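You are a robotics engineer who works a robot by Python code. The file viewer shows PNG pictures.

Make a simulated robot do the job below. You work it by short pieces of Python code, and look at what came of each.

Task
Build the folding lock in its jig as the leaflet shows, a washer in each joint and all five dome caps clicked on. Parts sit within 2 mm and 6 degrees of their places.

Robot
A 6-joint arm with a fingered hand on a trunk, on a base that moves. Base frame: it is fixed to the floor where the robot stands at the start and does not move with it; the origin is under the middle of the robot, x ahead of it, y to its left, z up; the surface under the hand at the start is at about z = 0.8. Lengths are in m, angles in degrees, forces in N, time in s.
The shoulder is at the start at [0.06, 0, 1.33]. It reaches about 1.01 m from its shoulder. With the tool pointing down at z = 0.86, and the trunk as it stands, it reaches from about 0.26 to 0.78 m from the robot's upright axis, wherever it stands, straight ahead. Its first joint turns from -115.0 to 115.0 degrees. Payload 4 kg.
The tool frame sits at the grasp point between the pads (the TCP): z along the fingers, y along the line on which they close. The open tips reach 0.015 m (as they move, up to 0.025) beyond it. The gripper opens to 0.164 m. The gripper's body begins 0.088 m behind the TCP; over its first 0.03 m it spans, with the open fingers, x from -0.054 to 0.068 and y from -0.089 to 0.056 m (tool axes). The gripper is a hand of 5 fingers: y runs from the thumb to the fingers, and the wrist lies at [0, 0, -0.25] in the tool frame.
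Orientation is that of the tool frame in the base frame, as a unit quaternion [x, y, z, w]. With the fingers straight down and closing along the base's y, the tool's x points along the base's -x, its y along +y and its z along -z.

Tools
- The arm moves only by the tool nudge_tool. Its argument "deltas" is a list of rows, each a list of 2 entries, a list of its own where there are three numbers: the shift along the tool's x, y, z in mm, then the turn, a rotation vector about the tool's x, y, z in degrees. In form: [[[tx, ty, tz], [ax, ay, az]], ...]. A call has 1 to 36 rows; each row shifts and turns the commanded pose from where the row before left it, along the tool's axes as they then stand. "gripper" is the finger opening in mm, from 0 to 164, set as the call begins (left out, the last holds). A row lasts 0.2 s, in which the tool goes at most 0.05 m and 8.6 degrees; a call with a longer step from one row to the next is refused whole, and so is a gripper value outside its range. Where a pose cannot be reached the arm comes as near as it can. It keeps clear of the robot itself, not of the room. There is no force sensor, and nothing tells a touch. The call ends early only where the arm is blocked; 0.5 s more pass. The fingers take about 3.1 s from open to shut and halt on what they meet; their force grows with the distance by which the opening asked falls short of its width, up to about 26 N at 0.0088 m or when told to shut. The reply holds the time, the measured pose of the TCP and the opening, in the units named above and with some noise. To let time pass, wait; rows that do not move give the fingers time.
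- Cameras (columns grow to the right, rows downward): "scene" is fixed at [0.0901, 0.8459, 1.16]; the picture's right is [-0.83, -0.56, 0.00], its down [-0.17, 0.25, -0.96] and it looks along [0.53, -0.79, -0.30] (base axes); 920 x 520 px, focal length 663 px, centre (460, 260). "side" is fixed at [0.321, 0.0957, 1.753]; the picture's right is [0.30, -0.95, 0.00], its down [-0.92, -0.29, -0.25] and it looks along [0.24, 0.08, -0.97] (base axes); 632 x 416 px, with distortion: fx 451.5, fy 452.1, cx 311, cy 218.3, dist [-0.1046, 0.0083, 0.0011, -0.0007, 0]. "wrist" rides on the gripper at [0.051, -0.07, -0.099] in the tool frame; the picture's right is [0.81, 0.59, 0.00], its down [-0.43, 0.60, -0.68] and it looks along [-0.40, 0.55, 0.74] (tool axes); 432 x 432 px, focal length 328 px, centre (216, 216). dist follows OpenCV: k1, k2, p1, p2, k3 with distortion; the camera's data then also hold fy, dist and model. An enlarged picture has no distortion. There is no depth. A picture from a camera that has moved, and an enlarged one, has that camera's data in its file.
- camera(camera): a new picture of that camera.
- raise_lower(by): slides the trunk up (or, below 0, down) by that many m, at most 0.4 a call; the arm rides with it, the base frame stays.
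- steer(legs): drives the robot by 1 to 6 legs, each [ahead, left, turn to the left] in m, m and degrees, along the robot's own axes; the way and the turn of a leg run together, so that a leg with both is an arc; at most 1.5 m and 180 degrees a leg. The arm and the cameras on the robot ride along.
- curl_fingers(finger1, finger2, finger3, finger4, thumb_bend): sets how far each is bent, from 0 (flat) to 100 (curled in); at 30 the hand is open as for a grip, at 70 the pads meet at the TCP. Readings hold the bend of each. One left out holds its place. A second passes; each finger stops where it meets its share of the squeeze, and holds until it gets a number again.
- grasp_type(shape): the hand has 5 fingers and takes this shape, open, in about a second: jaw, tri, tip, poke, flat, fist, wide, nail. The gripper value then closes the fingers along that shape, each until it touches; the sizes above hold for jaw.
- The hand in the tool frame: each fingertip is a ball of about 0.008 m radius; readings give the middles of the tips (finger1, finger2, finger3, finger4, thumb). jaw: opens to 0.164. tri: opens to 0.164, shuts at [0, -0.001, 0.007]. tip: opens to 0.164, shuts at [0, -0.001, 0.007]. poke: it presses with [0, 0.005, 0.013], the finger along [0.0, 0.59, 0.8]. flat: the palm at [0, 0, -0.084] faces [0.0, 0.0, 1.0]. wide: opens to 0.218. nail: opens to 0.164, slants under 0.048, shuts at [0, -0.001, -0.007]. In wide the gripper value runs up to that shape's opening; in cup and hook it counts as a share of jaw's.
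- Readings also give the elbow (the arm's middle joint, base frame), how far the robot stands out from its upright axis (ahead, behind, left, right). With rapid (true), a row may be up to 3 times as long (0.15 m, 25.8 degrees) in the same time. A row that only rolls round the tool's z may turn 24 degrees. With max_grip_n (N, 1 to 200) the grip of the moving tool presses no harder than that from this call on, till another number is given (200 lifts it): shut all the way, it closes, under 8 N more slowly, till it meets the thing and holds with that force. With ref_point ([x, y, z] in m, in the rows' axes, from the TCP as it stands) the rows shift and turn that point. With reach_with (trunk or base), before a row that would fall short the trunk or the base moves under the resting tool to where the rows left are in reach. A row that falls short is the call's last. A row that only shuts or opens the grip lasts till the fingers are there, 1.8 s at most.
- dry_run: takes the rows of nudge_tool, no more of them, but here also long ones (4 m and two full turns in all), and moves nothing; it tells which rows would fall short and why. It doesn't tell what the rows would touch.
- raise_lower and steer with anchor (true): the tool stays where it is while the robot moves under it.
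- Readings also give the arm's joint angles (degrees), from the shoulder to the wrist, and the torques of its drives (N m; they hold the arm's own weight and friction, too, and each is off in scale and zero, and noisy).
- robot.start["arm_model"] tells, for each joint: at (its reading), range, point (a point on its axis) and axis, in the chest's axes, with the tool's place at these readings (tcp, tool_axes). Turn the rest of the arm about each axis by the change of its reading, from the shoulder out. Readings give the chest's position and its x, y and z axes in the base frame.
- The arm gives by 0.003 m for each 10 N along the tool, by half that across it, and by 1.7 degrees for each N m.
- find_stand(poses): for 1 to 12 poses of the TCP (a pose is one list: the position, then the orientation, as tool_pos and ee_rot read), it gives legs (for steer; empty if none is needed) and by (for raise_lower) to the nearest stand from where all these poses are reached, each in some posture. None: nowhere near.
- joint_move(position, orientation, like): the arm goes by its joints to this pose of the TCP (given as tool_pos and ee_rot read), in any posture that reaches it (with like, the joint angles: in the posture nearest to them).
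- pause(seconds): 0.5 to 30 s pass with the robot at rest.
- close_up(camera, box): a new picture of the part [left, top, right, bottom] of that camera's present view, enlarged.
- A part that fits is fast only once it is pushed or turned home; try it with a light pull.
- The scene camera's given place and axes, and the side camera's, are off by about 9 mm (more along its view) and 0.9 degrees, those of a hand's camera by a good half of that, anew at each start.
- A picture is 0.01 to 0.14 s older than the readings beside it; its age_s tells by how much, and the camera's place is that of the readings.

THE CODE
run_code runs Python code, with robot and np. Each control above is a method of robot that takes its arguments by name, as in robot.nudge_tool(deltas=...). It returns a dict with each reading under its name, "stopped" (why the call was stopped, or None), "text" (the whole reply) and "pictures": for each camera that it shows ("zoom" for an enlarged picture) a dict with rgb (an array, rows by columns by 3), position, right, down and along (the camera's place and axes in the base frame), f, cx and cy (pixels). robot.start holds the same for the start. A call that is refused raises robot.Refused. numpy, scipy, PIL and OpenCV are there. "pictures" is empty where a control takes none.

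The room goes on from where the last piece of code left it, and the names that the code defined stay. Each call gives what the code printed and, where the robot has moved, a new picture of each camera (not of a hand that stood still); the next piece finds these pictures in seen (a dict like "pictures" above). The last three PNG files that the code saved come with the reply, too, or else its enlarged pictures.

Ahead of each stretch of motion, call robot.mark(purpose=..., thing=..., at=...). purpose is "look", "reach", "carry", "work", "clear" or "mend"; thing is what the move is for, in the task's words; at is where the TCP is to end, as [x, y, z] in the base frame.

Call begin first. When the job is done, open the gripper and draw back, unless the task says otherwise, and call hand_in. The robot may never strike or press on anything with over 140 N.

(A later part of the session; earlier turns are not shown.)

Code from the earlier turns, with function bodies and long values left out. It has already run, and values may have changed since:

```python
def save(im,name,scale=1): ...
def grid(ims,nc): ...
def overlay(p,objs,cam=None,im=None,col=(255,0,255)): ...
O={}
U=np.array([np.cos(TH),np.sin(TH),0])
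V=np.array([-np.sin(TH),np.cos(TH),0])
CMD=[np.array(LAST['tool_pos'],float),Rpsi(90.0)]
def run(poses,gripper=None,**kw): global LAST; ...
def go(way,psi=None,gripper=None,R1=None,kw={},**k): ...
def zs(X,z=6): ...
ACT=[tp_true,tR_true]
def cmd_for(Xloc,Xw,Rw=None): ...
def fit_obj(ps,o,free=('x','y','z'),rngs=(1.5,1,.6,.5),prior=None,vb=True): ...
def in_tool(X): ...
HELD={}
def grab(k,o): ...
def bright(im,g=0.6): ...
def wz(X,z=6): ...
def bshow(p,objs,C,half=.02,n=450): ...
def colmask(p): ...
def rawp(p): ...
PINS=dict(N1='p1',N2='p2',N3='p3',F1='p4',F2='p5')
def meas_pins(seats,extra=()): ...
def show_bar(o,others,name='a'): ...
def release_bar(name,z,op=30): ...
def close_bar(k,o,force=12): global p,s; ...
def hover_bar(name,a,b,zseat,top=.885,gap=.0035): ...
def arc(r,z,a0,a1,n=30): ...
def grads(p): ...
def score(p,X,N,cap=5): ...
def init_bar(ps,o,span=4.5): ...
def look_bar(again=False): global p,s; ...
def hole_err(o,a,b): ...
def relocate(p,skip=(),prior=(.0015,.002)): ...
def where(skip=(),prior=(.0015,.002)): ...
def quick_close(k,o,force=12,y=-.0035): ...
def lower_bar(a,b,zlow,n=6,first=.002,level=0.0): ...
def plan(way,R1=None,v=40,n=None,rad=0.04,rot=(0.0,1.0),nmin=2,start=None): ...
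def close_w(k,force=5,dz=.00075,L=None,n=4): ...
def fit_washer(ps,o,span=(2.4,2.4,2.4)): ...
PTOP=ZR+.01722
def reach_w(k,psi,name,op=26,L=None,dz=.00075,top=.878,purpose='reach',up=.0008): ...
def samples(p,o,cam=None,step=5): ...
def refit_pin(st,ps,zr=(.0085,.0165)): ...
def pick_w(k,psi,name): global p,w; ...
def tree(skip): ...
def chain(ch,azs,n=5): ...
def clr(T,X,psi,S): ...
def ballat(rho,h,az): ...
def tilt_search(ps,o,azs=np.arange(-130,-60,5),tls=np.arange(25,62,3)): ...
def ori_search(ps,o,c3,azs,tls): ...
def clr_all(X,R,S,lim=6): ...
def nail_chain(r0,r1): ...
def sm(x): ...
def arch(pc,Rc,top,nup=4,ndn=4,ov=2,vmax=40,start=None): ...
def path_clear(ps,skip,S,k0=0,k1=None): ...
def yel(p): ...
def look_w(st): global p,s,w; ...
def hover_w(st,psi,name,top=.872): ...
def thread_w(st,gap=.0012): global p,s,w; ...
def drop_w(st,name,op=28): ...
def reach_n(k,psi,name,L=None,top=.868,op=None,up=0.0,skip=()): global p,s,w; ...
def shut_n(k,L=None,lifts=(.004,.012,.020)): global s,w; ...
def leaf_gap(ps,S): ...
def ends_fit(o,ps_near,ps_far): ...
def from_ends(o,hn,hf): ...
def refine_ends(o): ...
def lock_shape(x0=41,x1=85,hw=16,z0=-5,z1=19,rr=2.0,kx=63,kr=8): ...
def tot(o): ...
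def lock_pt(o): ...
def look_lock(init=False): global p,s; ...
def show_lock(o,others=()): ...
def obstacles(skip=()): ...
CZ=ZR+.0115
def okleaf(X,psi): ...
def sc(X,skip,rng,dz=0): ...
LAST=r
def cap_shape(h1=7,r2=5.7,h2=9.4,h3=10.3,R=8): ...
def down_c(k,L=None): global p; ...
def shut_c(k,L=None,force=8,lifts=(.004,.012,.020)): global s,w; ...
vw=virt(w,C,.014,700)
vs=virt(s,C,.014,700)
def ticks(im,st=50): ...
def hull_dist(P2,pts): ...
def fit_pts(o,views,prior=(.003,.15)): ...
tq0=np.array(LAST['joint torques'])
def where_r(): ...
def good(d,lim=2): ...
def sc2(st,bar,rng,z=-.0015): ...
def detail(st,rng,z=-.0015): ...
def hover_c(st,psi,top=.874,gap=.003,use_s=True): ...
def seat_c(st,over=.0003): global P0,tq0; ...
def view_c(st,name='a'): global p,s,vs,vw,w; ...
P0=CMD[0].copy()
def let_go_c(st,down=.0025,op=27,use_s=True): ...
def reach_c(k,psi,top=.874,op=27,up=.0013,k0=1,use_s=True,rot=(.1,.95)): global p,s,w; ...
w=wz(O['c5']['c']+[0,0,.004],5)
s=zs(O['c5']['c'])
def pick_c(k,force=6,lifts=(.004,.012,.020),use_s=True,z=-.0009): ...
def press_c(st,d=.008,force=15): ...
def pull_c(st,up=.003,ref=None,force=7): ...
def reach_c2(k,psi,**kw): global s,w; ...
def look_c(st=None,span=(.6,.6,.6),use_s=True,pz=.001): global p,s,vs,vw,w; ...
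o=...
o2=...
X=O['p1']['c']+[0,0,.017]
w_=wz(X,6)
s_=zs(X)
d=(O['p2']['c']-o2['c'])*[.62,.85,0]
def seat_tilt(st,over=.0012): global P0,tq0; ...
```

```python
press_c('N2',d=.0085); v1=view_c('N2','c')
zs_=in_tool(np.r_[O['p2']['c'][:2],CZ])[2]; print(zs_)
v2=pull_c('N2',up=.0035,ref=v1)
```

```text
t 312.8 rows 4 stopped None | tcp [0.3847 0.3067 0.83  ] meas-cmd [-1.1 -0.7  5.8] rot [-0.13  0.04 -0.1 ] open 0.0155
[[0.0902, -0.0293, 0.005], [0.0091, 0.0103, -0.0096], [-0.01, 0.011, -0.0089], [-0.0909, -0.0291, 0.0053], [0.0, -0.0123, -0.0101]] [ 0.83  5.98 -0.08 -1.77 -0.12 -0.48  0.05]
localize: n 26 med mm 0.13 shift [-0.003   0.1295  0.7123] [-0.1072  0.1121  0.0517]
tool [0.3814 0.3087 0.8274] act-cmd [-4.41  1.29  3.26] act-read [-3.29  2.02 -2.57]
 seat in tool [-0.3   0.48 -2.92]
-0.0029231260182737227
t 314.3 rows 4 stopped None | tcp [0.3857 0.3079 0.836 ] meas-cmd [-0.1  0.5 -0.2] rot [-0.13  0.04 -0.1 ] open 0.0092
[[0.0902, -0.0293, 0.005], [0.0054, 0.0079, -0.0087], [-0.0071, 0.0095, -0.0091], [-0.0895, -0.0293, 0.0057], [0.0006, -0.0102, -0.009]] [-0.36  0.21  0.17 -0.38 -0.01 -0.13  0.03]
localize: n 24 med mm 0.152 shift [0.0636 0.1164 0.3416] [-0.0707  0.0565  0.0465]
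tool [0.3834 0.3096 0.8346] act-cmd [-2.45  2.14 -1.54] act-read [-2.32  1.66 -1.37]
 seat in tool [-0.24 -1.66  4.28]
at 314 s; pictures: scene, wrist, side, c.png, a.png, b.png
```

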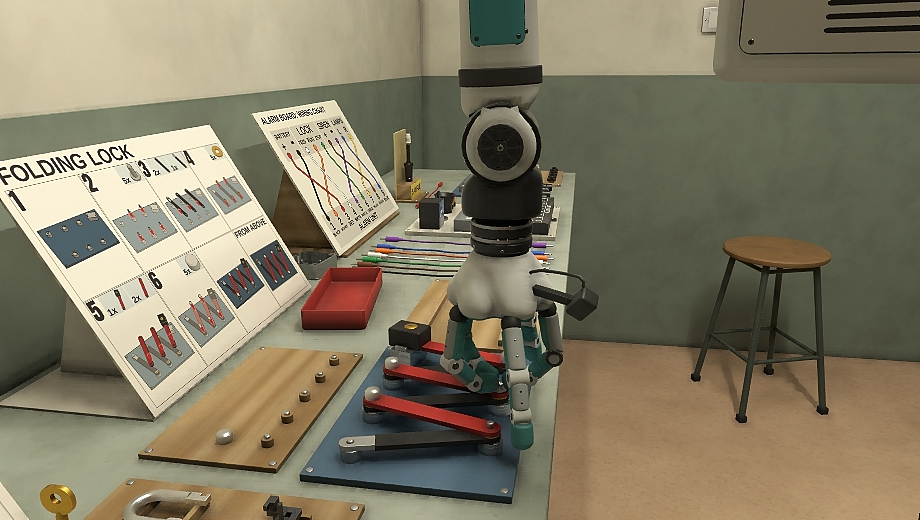

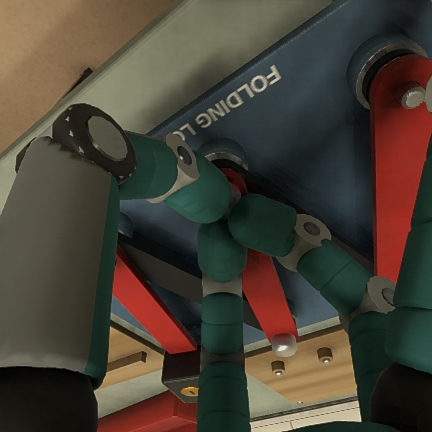

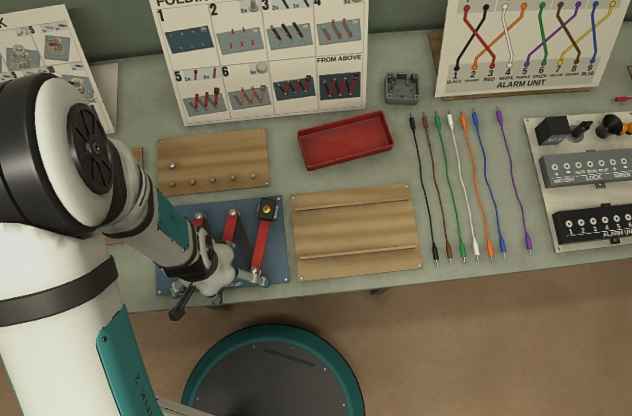

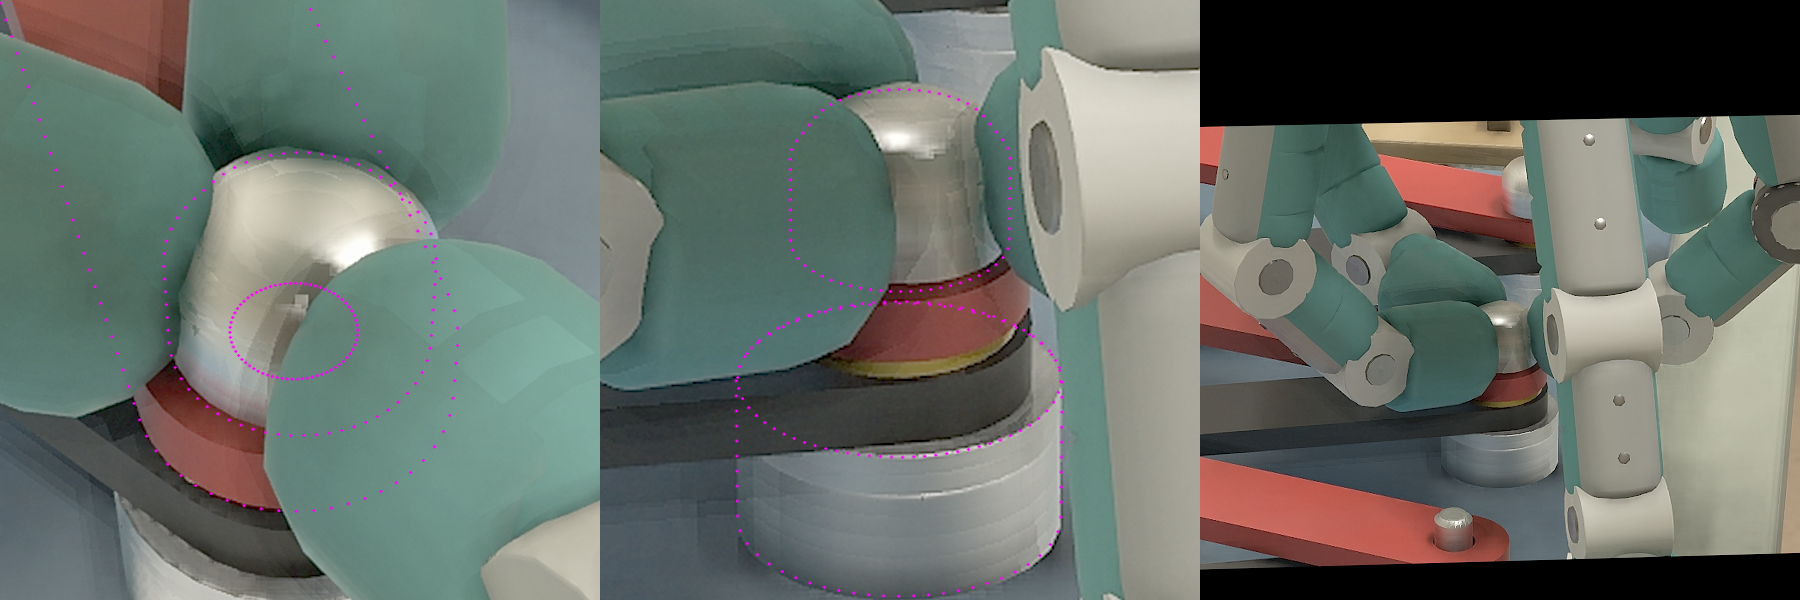

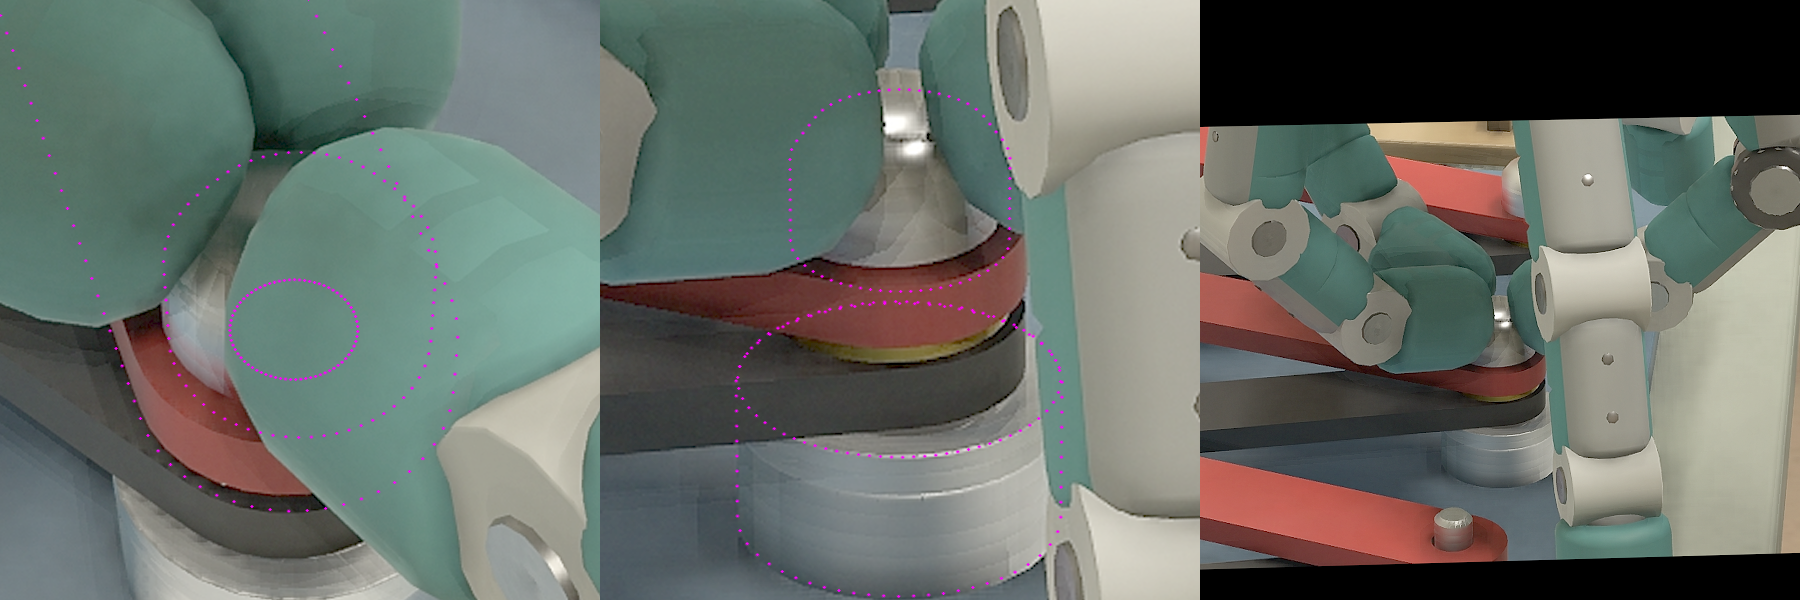

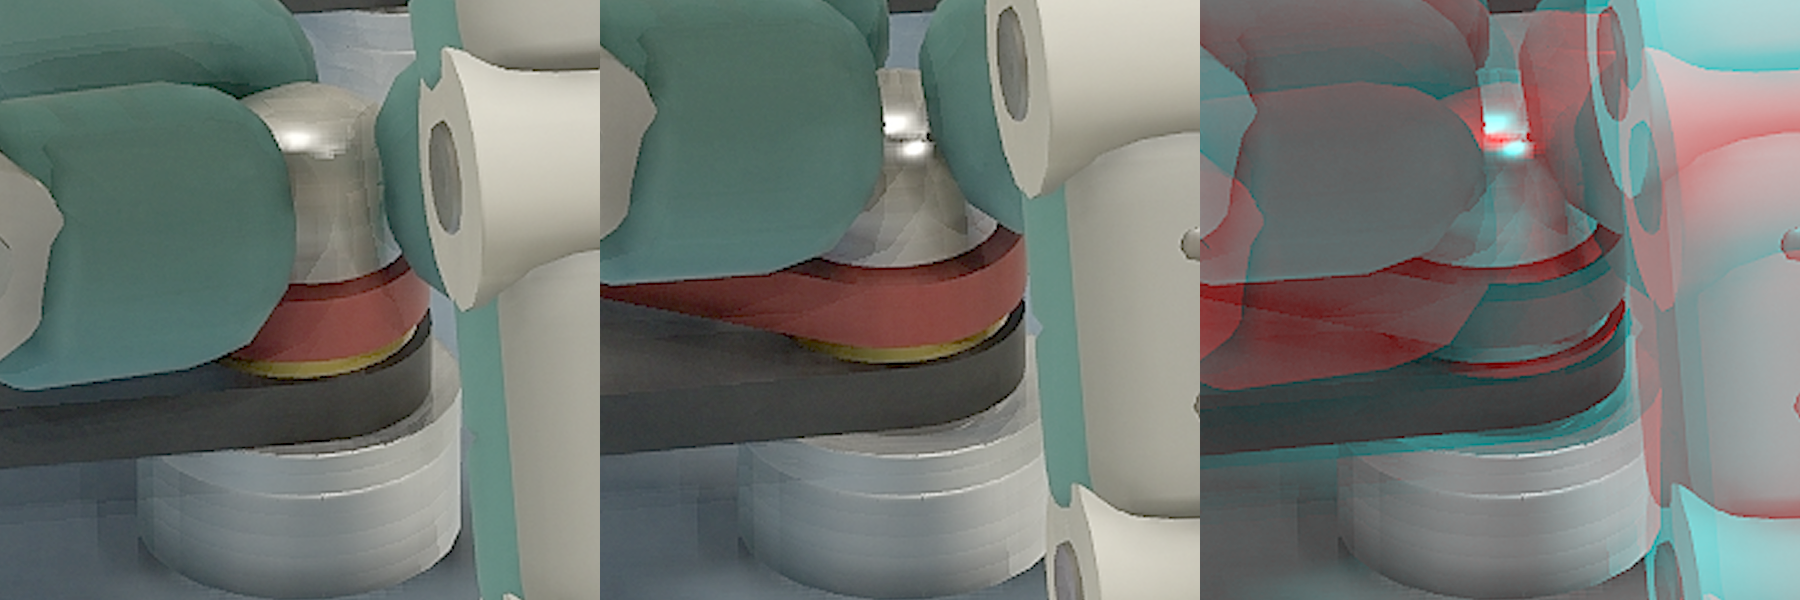

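```python
a_=let_go_c('N2',op=26,down=.0022)
b_=reach_c2('c2',56,top=.868,op=26,rot=(.12,.85)); save(grid(a_+b_,4),'a')
```

```text
t 314.8 rows 1 stopped None | tcp [0.3858 0.3087 0.8357] meas-cmd [-0.   1.3  1.7] rot [-0.13  0.04 -0.1 ] open 0.0084
t 316.7 rows 1 stopped None | tcp [0.3851 0.3082 0.8355] meas-cmd [-0.7  0.8  1.5] rot [-0.13  0.04 -0.1 ] open 0.0264
[[0.1094, -0.0348, -0.0077], [0.0138, 0.0165, -0.0081], [-0.012, 0.0177, -0.0072], [-0.1131, -0.0363, -0.0103], [0.0004, -0.021, -0.0068]]
localize: n 27 med mm 0.139 shift [-0.3017 -0.1906  0.3626] [-0.0316 -0.0225  0.0629]
tool [0.3835 0.3099 0.8325] act-cmd [-2.32  2.5  -1.5 ] rot [-0.16  0.01 -0.03] act-read [-1.59  1.72 -3.03]
fit cap ('x', 'y', 'z', 'rx', 'ry') moved [ 0.24  0.32  0.17 -0.12 -0.66] sd [0.07 0.05 0.05 0.56 0.82] [(62, 0.04), (58, 0.086)]
 cap off ring [0.3 0.1] over bar 0.47 tilt [-0.1 -0.7]
path 16 (np.float64(7.1), 'bolt') 50.5
t 320.3 rows 16 stopped None | tcp [0.5851 0.4962 0.8081] meas-cmd [ 0.8 -2.2  0.9] rot [-0.26  0.16 -0.63] open 0.0263
[[0.1098, -0.0362, -0.0083], [0.0123, 0.0169, -0.008], [-0.012, 0.0177, -0.0072], [-0.1129, -0.0357, -0.0098], [0.0004, -0.021, -0.0068]] [-0.23, -26.54, 1.13, -6.53, 0.21, 0.01, -0.05]
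localize: n 8 med mm 0.053 shift [-0.378  -0.3959 -0.0012] [ 0.0673 -0.0964  0.0827]
tool [0.5829 0.4997 0.8053] act-cmd [-1.43  1.28 -1.92] rot [-0.19  0.06 -0.54] act-read [-2.2   3.45 -2.84]
fit cap ('x', 'y') moved [-0.08 -0.05] sd [0.03 0.03] [(68, 0.031), (66, 0.025)]
in tool [ 1.1967 -1.1069  0.349 ]
fit cap ('x', 'y') moved [ 0.22 -0.05] sd [0.03 0.03] [(67, 0.027), (66, 0.021)]
in tool [ 1.2005 -1.108   0.349 ]
at 320 s; pictures: scene, wrist, side, a.png
```

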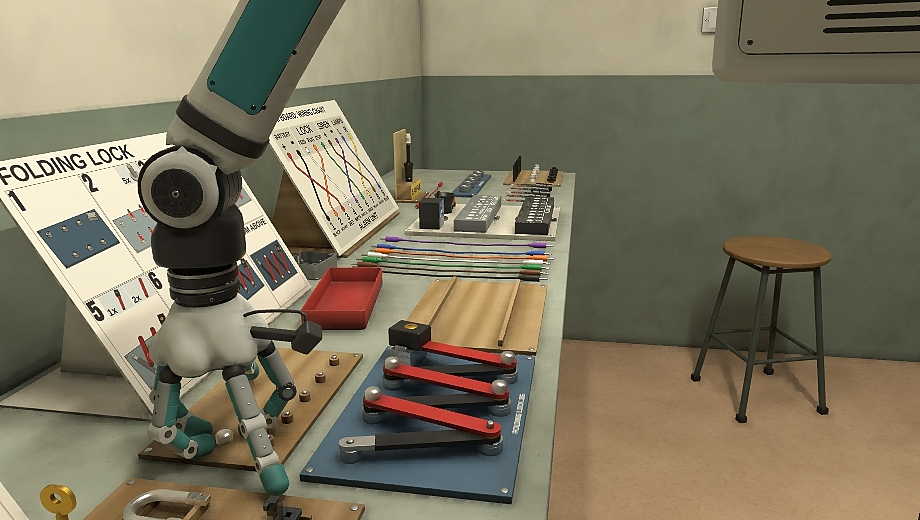

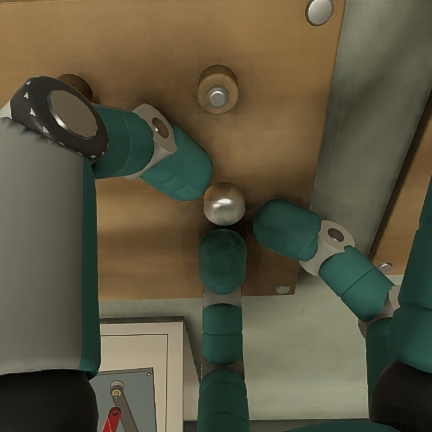

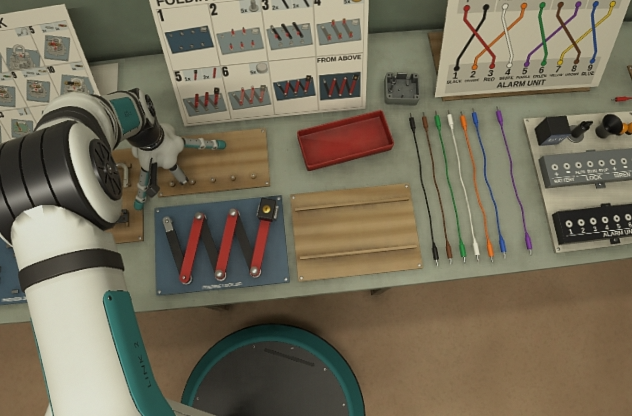

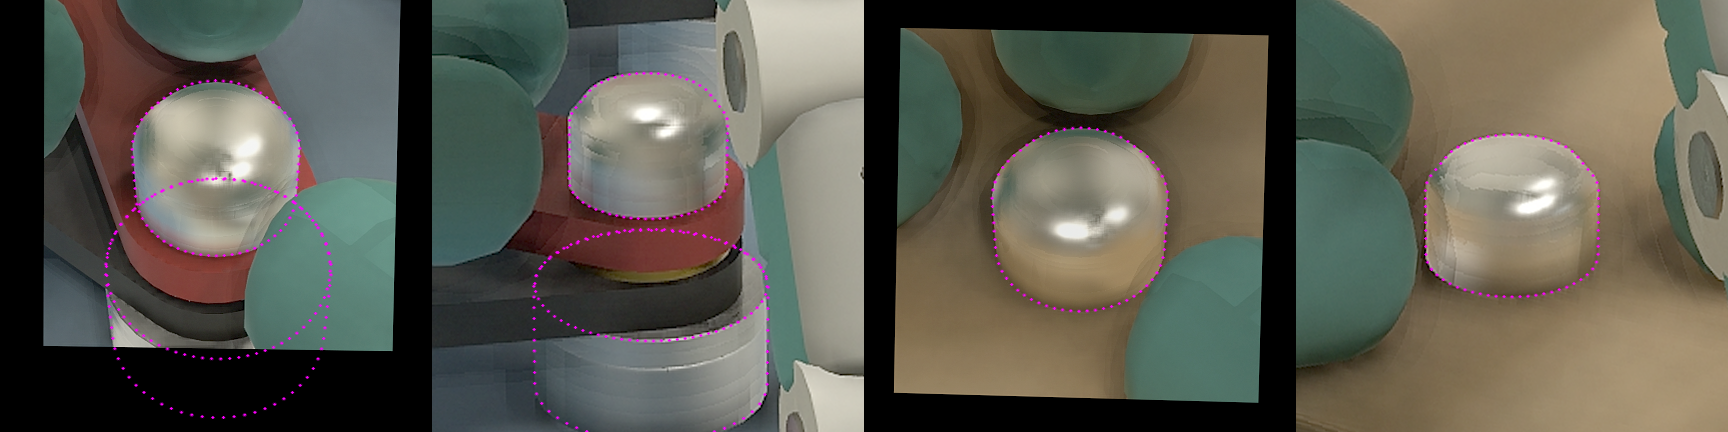

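```python
save(grid(pick_c('c2',z=-.0013),2),'a'); meas_pins(['N1'])
```

```text
t 320.8 rows 1 stopped None | tcp [0.5842 0.4983 0.8059] meas-cmd [ 0.7 -0.5  0.4] rot [-0.26  0.16 -0.63] open 0.0263
t 322.4 rows 3 stopped None | tcp [0.5838 0.4984 0.8075] meas-cmd [ 0.3 -0.4  2. ] rot [-0.23  0.27 -0.63] open 0.0125
[[0.1061, -0.0344, -0.004], [0.0079, 0.0107, -0.0079], [-0.0077, 0.0109, -0.0079], [-0.1056, -0.0336, -0.0041], [0.0003, -0.0143, -0.0083]] [-0.6, -24.51, 0.82, -5.8, 0.07, -0.1, 0.06]
t 323.4 rows 3 stopped None | tcp [0.5831 0.4991 0.8264] meas-cmd [-0.4  0.3  0.9] rot [-0.26  0.16 -0.63] open 0.0125
[[0.1, -0.0333, 0.0003], [0.0079, 0.0107, -0.0079], [-0.0077, 0.0109, -0.0079], [-0.1008, -0.0335, 0.0009], [0.0003, -0.0143, -0.0083]]
localize: n 6 med mm 0.068 shift [-0.1789 -0.2372 -0.1492] [ 0.0543 -0.0795  0.0648]
tool [0.5816 0.5006 0.8242] act-cmd [-1.96  1.84 -1.37] rot [-0.21  0.08 -0.56] act-read [-1.53  1.52 -2.24]
fit cap ('x', 'y', 'z', 'rx', 'ry') moved [ 0.14 -0.01 -0.04  1.87 -2.71] sd [0.06 0.06 0.05 0.78 0.66] [(29, 0.071), (45, 0.042)]
 cap in tool [-0.19 -0.83 -0.06] tilt [ 1.9 -2.7] 
N1 [ 0.16  0.18 -2.78]
at 323 s; pictures: scene, wrist, side, a.png
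```

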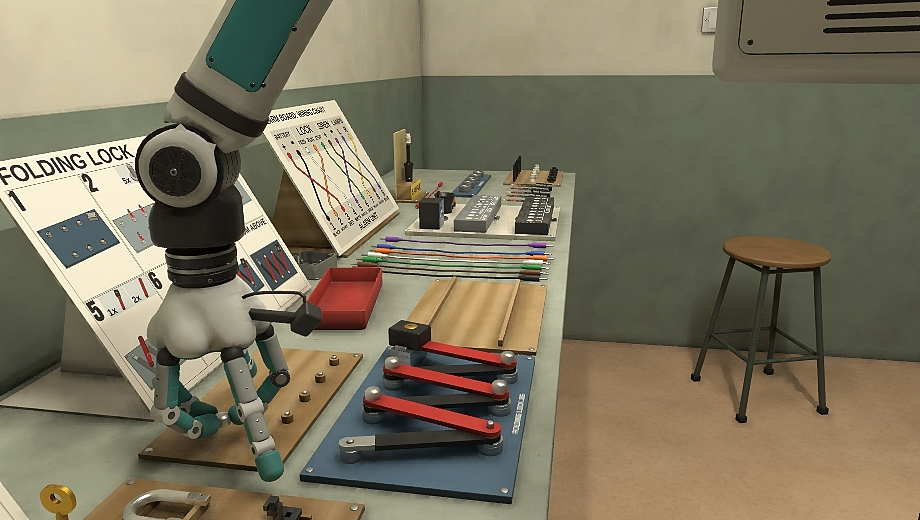

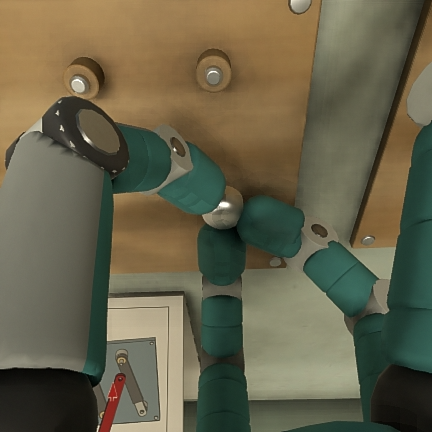

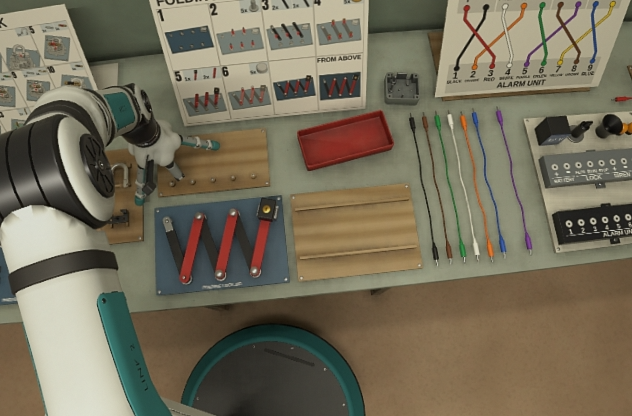

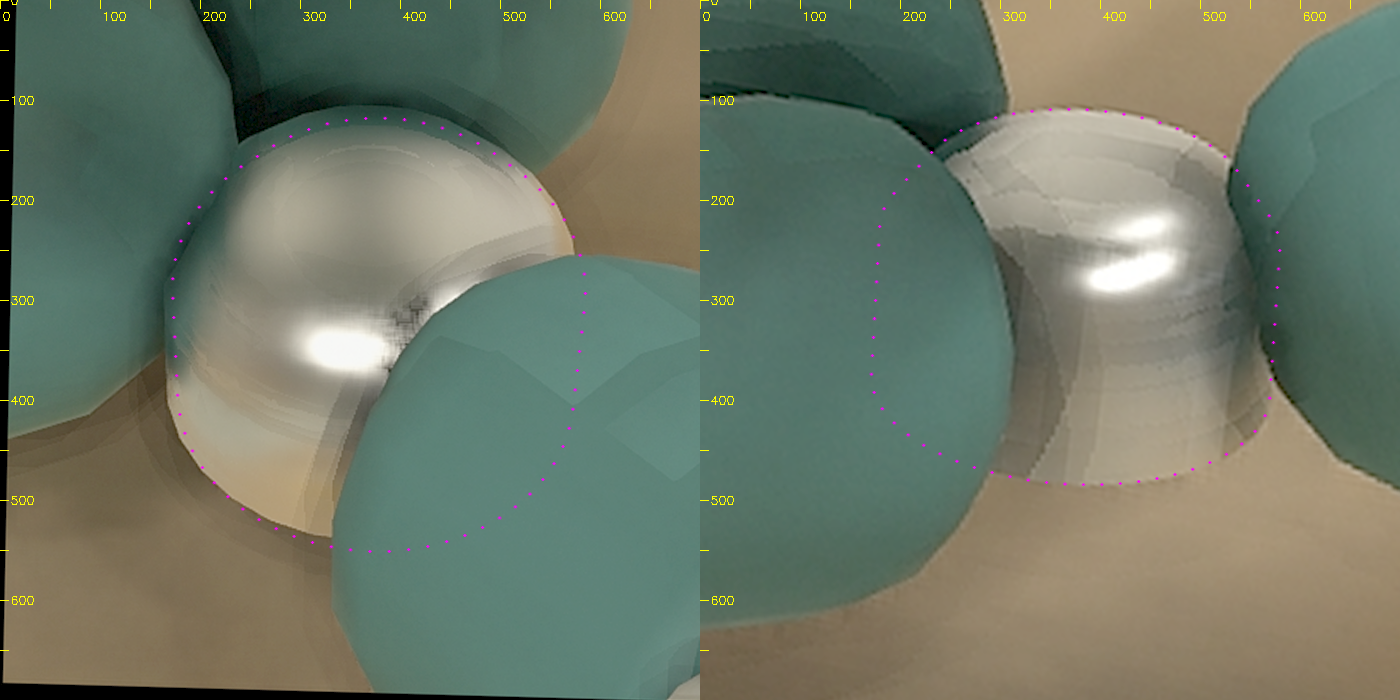

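```python
O['p1']['c'][:2]=(O['N1']['c']+.00014*U+.00045*V)[:2]; HELD['L']=np.array([.0001,-.0006,-.0004])
save(grid(hover_c('N1',24,top=.874,gap=.0036),2),'a')
```

```text
path 14 (np.float64(8.0), 'b5') (np.float64(7.8), 'b3') 61.9
t 326.7 rows 14 stopped None | tcp [0.3559 0.3743 0.8412] meas-cmd [-1.6 -0.4  1. ] rot [-0.12  0.11 -0.46] open 0.0114
[[0.1, -0.0333, 0.0003], [0.0079, 0.0107, -0.0079], [-0.0067, 0.0111, -0.0069], [-0.1008, -0.0335, 0.0009], [-0.0005, -0.0118, -0.0072]]
localize: n 28 med mm 0.159 shift [ 0.2978 -0.8156  0.0004] [0.1031 0.0202 0.1153]
tool [0.3548 0.3765 0.8384] act-cmd [-2.72  1.76 -1.72] rot [-0.01  0.13 -0.35] act-read [-1.08  2.19 -2.75]
fit cap ('x', 'y', 'z', 'rx', 'ry') moved [-0.16 -0.43 -0.4  -0.28  2.08] sd [0.07 0.06 0.06 0.68 0.83] [(23, 0.079), (26, 0.081)]
 cap in tool [-0.23 -0.92  0.  ] tilt [ 0.2 -1.3] to pin xy [0.14 0.32] over pin top 2.37 over bar 8.09
at 327 s; pictures: scene, wrist, side, a.png
```

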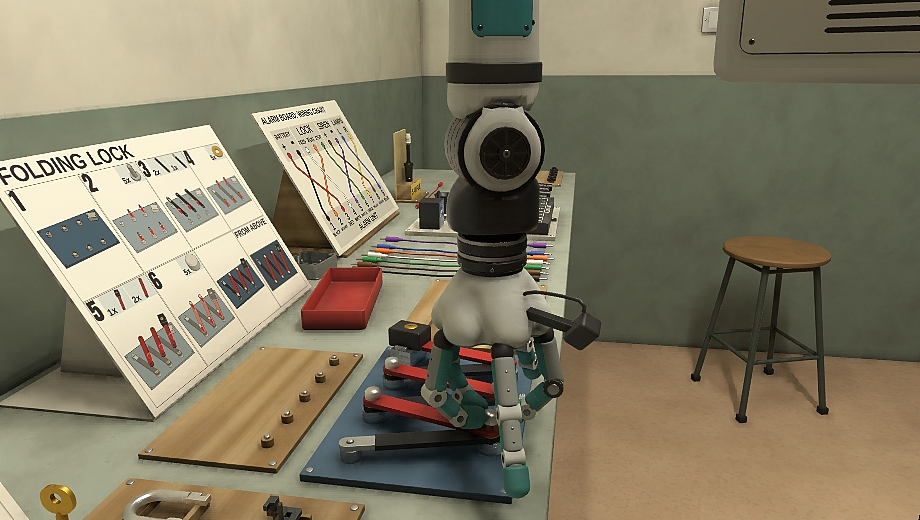

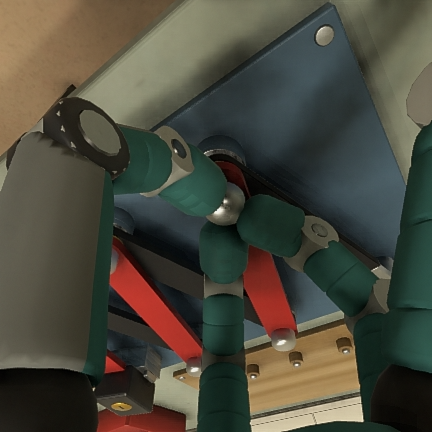

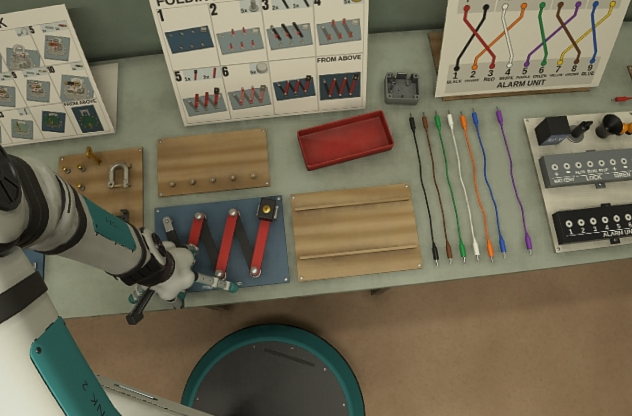

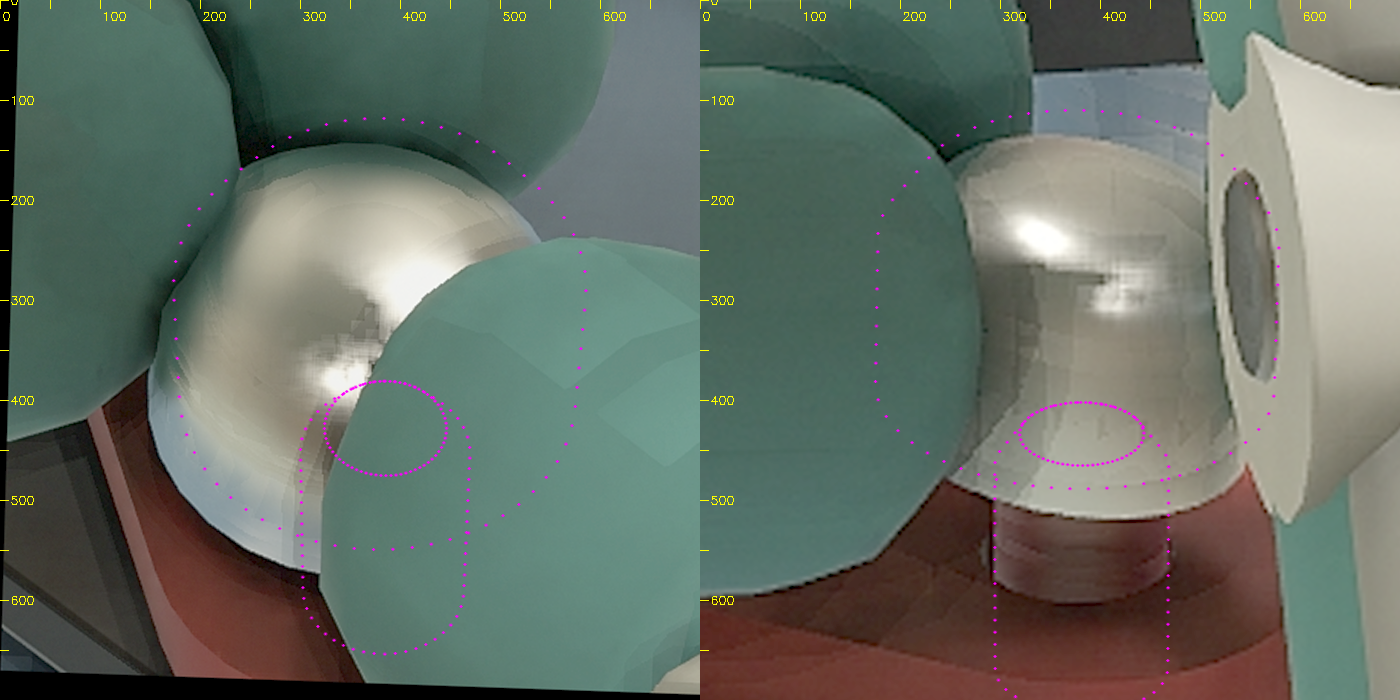

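```python
import inspect
pts_w=[(245,168),(285,151),(330,143),(380,144),(430,155),(475,178),(510,203),(540,240),(155,360),(148,400),(152,445),(170,490),(200,525),(245,555),(285,569),(320,573)]
pts_s=[(255,158),(295,141),(340,135),(390,137),(440,148),(480,165),(503,180),(543,470),(515,495),(470,513),(400,520),(340,513),(285,498),(248,482)]
o=fit_pts(dict(O['c2'],c=ACT[0]+ACT[1]@np.array([.0006,.0001,.0014]),rx=0,ry=0),[(vw,np.array(pts_w,float)),(vs,np.array(pts_s,float))],prior=(.003,.3))
print(np.round(in_tool(o['c'])*1e3,2),np.degrees([o['rx'],o['ry']]).round(1))
o2=fit_obj([rawp(w),rawp(s)],o,free=('x','y','z','rx','ry'),rngs=(.3,.2),prior=dict(x=.0005,y=.0005,z=.0005,rx=.03,ry=.03))
print(np.round(in_tool(o2['c'])*1e3,2),np.degrees([o2['rx'],o2['ry']]).round(1), (o2['c']-O['p1']['c'])[:2]*1e3,(o2['c'][2]-PTOP)*1e3)
save(grid([ticks(overlay(v,[o2,O['p1']],cam=v['camv'],im=bright(v,.55))) for v in(vw,vs)],2),'a')
save(grid([bright(v,.55) for v in(vw,vs)],2),'b')
```

```text
rms mm 0.113 sd [0.1  0.07 0.06 0.61 0.91]
[ 1.06 -0.4   0.5 ] [ 4.2 -8.6]
fit cap ('x', 'y', 'z', 'rx', 'ry') moved [ 0.04 -0.05 -0.05  0.63 -0.32] sd [0.07 0.04 0.05 0.56 0.74] [(38, 0.036), (45, 0.052)]
[ 1.01 -0.38  0.54] [ 4.8 -9. ] [0.1317 1.6697] 1.83373877396531
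at 327 s; pictures: a.png, b.png
```

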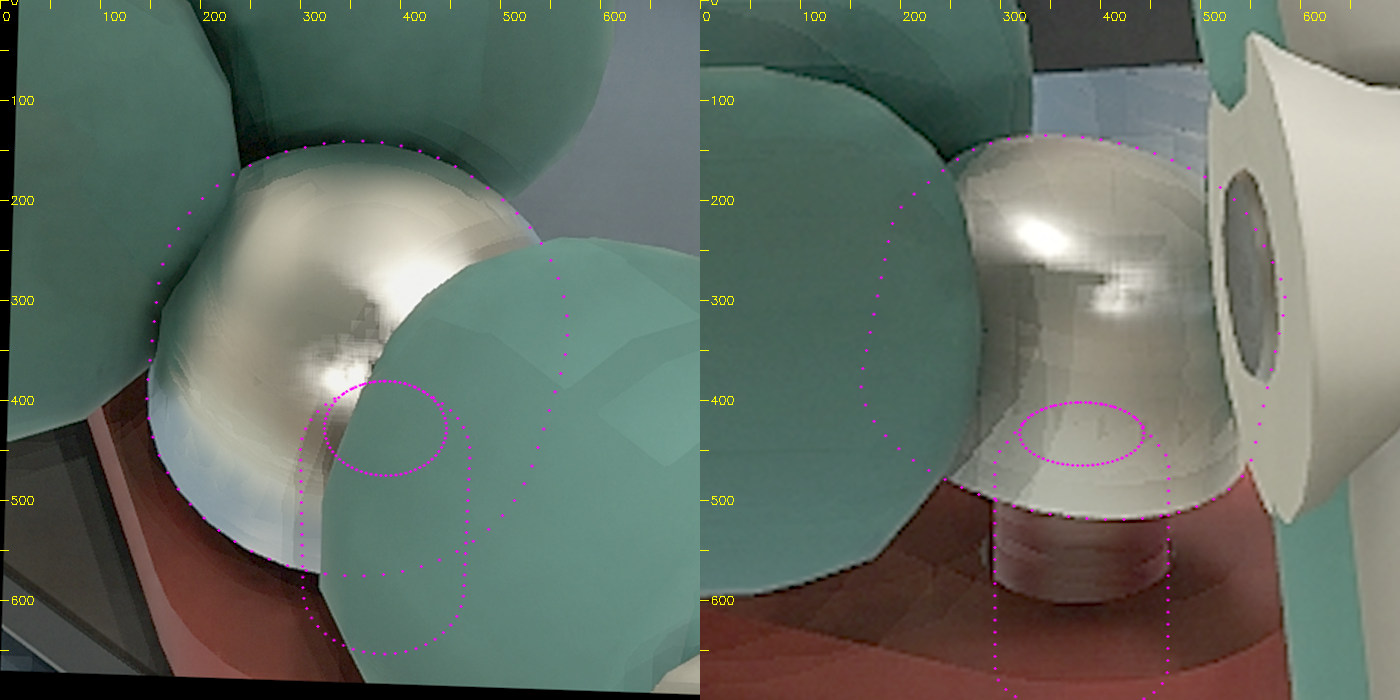

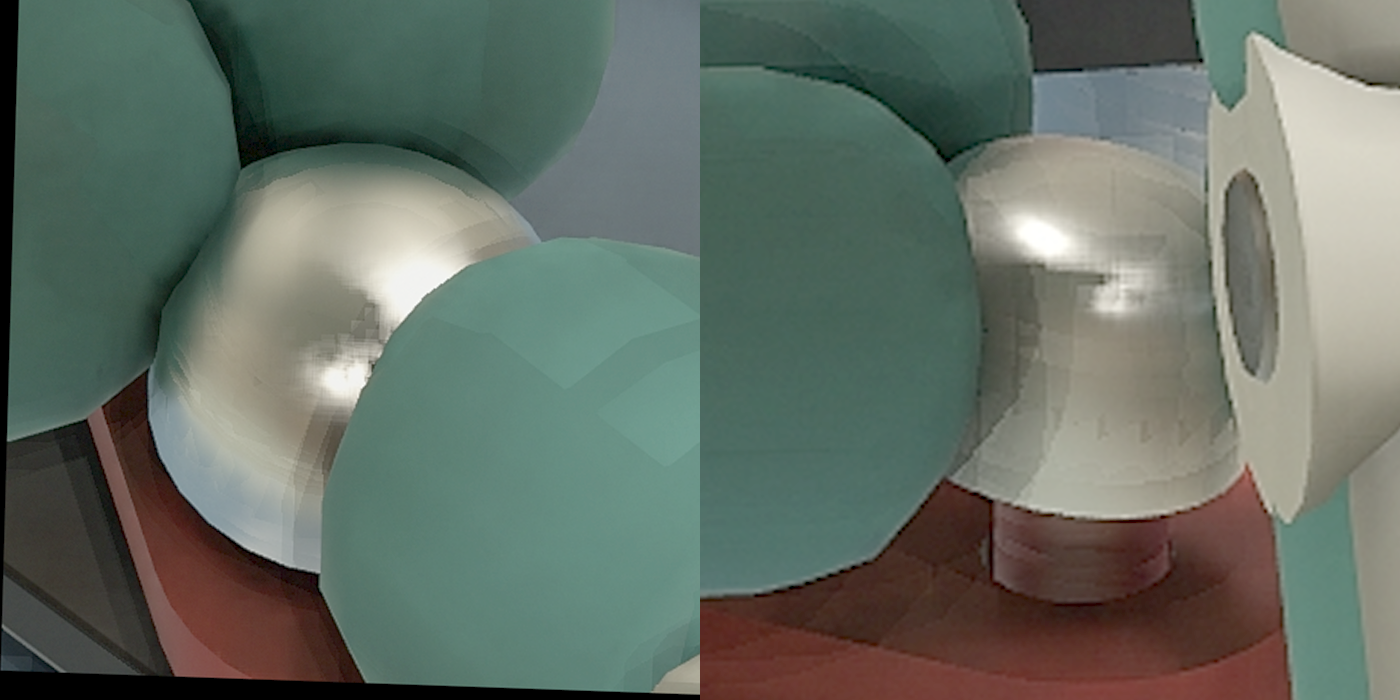

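```python
grab('c2',o2)
e=(o2['c']-O['p1']['c'])[:2]
tgt=CMD[0]+np.r_[-e*.8,0.0]
robot.mark(purpose='carry',thing='dome cap',at=[round(float(O['p1']['c'][0]),4),round(float(O['p1']['c'][1]),4),round(CZ,4)])
r=go([tgt],n=1)
save(grid(look_c('N1'),2),'a')
```

```text
t 327.0 rows 1 stopped None | tcp [0.3562 0.374  0.8402] meas-cmd [-1.2  0.6  0. ] rot [-0.12  0.11 -0.46] open 0.0114
localize: n 28 med mm 0.159 shift [ 0.3234 -1.303  -0.1822] [0.1386 0.0057 0.1239]
tool [0.3544 0.3753 0.8381] act-cmd [-2.99  1.94 -2.1 ] rot [ 0.02  0.11 -0.34] act-read [-1.75  1.33 -2.13]
fit cap ('x', 'y', 'z', 'rx', 'ry') moved [ 0.36 -0.03 -0.42 -0.46  0.91] sd [0.08 0.05 0.05 0.59 0.84] [(38, 0.073), (39, 0.08)]
 cap in tool [ 0.84 -0.06  0.97] tilt [ 4.4 -8.1] to pin xy [0.12 0.49] over pin top 1.03 over bar 6.75
at 327 s; pictures: scene, wrist, side, a.png
```

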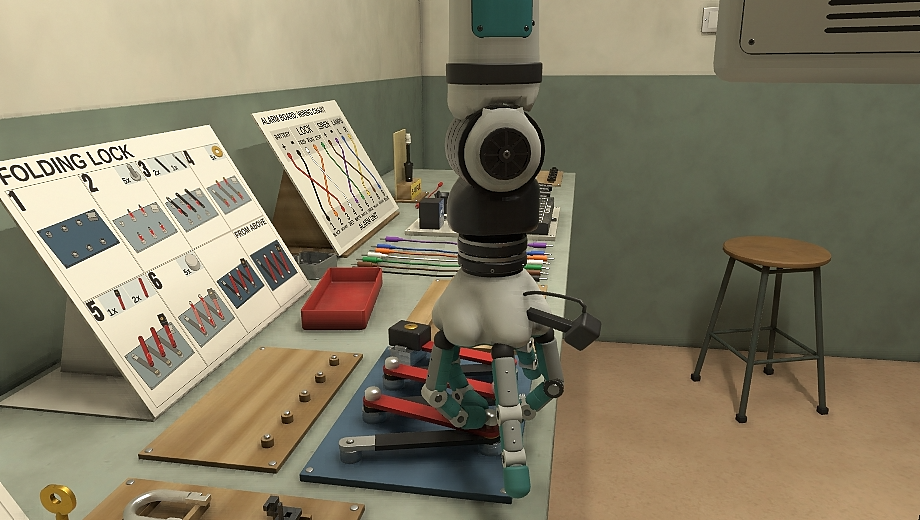

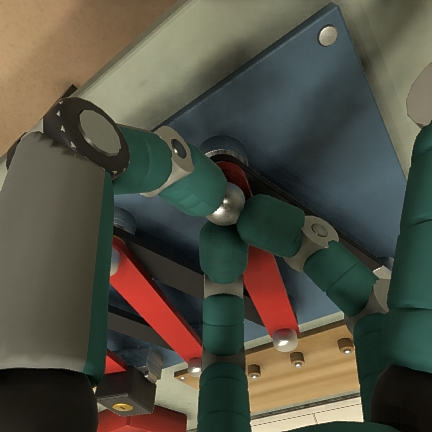

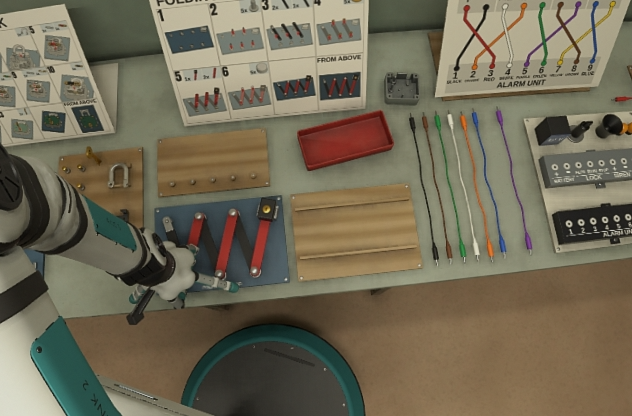

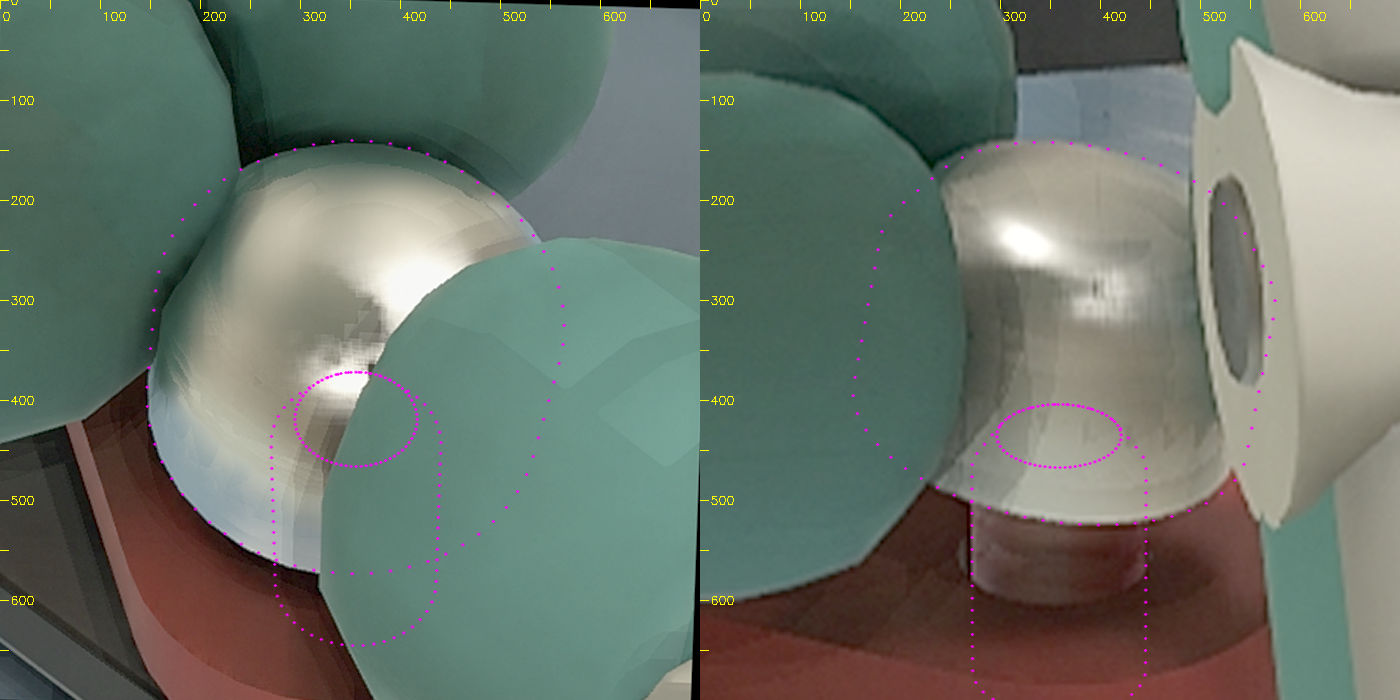

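```python
seat_tilt('N1'); v0=view_c('N1')
```

```text
t 328.2 rows 4 stopped None | tcp [0.3586 0.3744 0.8343] meas-cmd [0.4 1.  2. ] rot [-0.12  0.11 -0.46] open 0.0115
[[0.1, -0.0333, 0.0003], [0.0079, 0.0107, -0.0079], [-0.0083, 0.0112, -0.0077], [-0.1008, -0.0335, 0.0009], [-0.0005, -0.0118, -0.0072]] [-0.08  0.71 -0.22 -0.77 -0.09 -0.2   0.  ]
localize: n 25 med mm 0.145 shift [ 0.1211 -0.5057  0.3268] [0.0252 0.0486 0.1288]
tool [0.3556 0.3749 0.8321] act-cmd [-2.59  1.56 -0.15] act-read [-3.03  0.53 -2.15]
 seat in tool [ 1.26 -1.23  1.8 ]
at 328 s; pictures: scene, wrist, side, a.png
```

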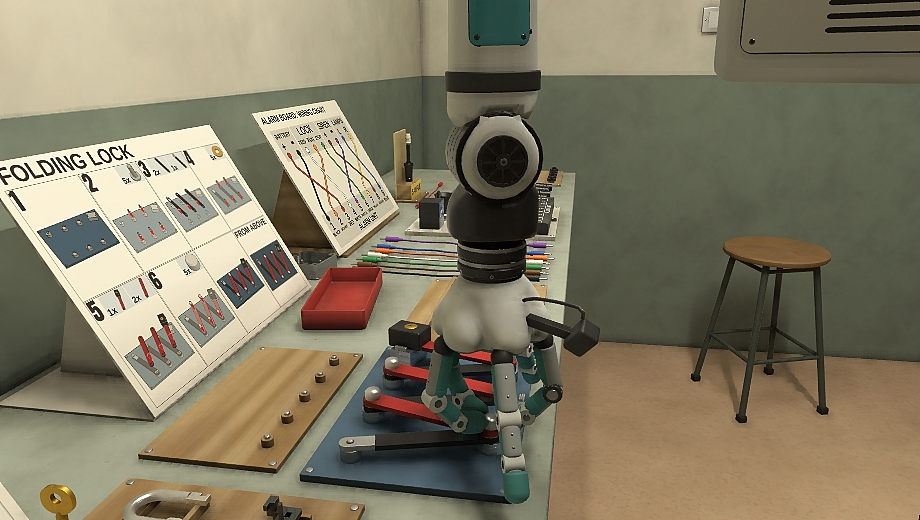

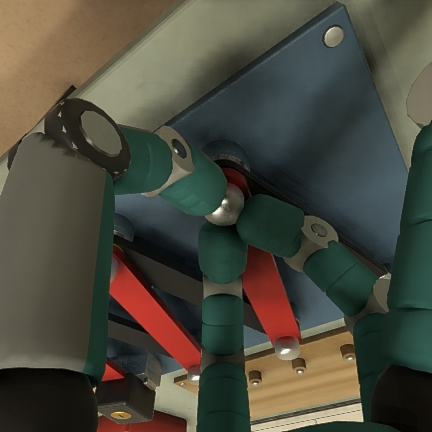

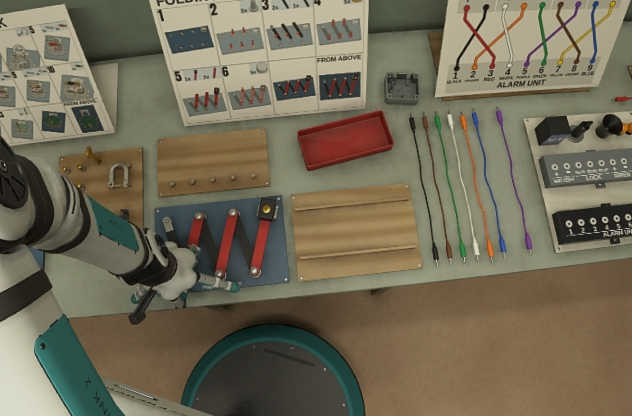

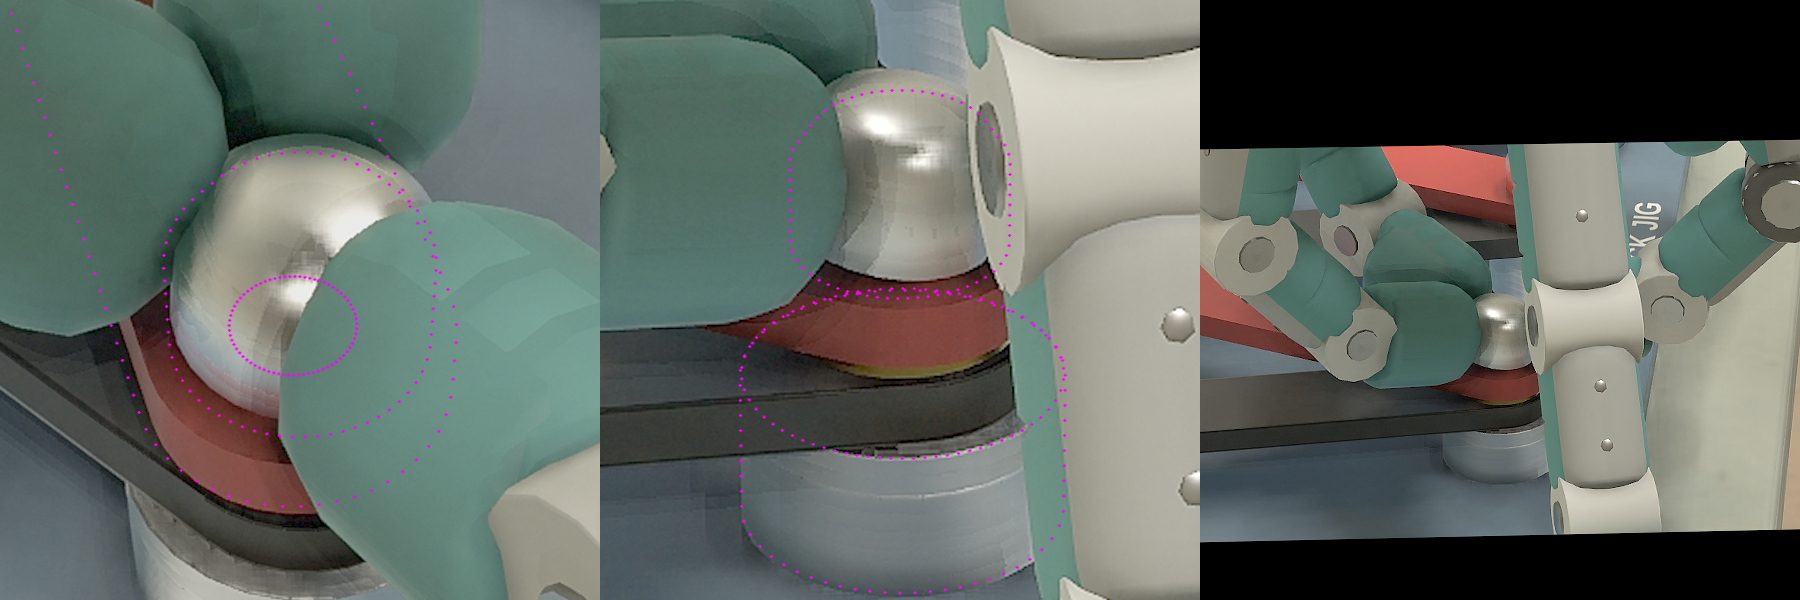

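```python
press_c('N1',d=.0085); v1=view_c('N1','c')
```

```text
t 329.4 rows 4 stopped None | tcp [0.3566 0.3727 0.8293] meas-cmd [-1.6 -0.7  5.5] rot [-0.21  0.17 -0.46] open 0.0136
[[0.0995, -0.0317, -0.0002], [0.0083, 0.0102, -0.0094], [-0.0077, 0.0099, -0.009], [-0.1, -0.0326, -0.0005], [-0.0005, -0.0106, -0.0112]] [ 0.77  4.08 -0.51 -3.67 -0.19 -1.52 -0.08]
localize: n 26 med mm 0.141 shift [-0.2214 -0.7249 -0.0877] [ 0.1319 -0.0714  0.0506]
tool [0.355  0.3747 0.8284] act-cmd [-3.14  1.32  4.59] act-read [-1.58  1.98 -0.92]
 seat in tool [ 1.26 -0.62 -1.97]
at 330 s; pictures: scene, wrist, side, c.png
```

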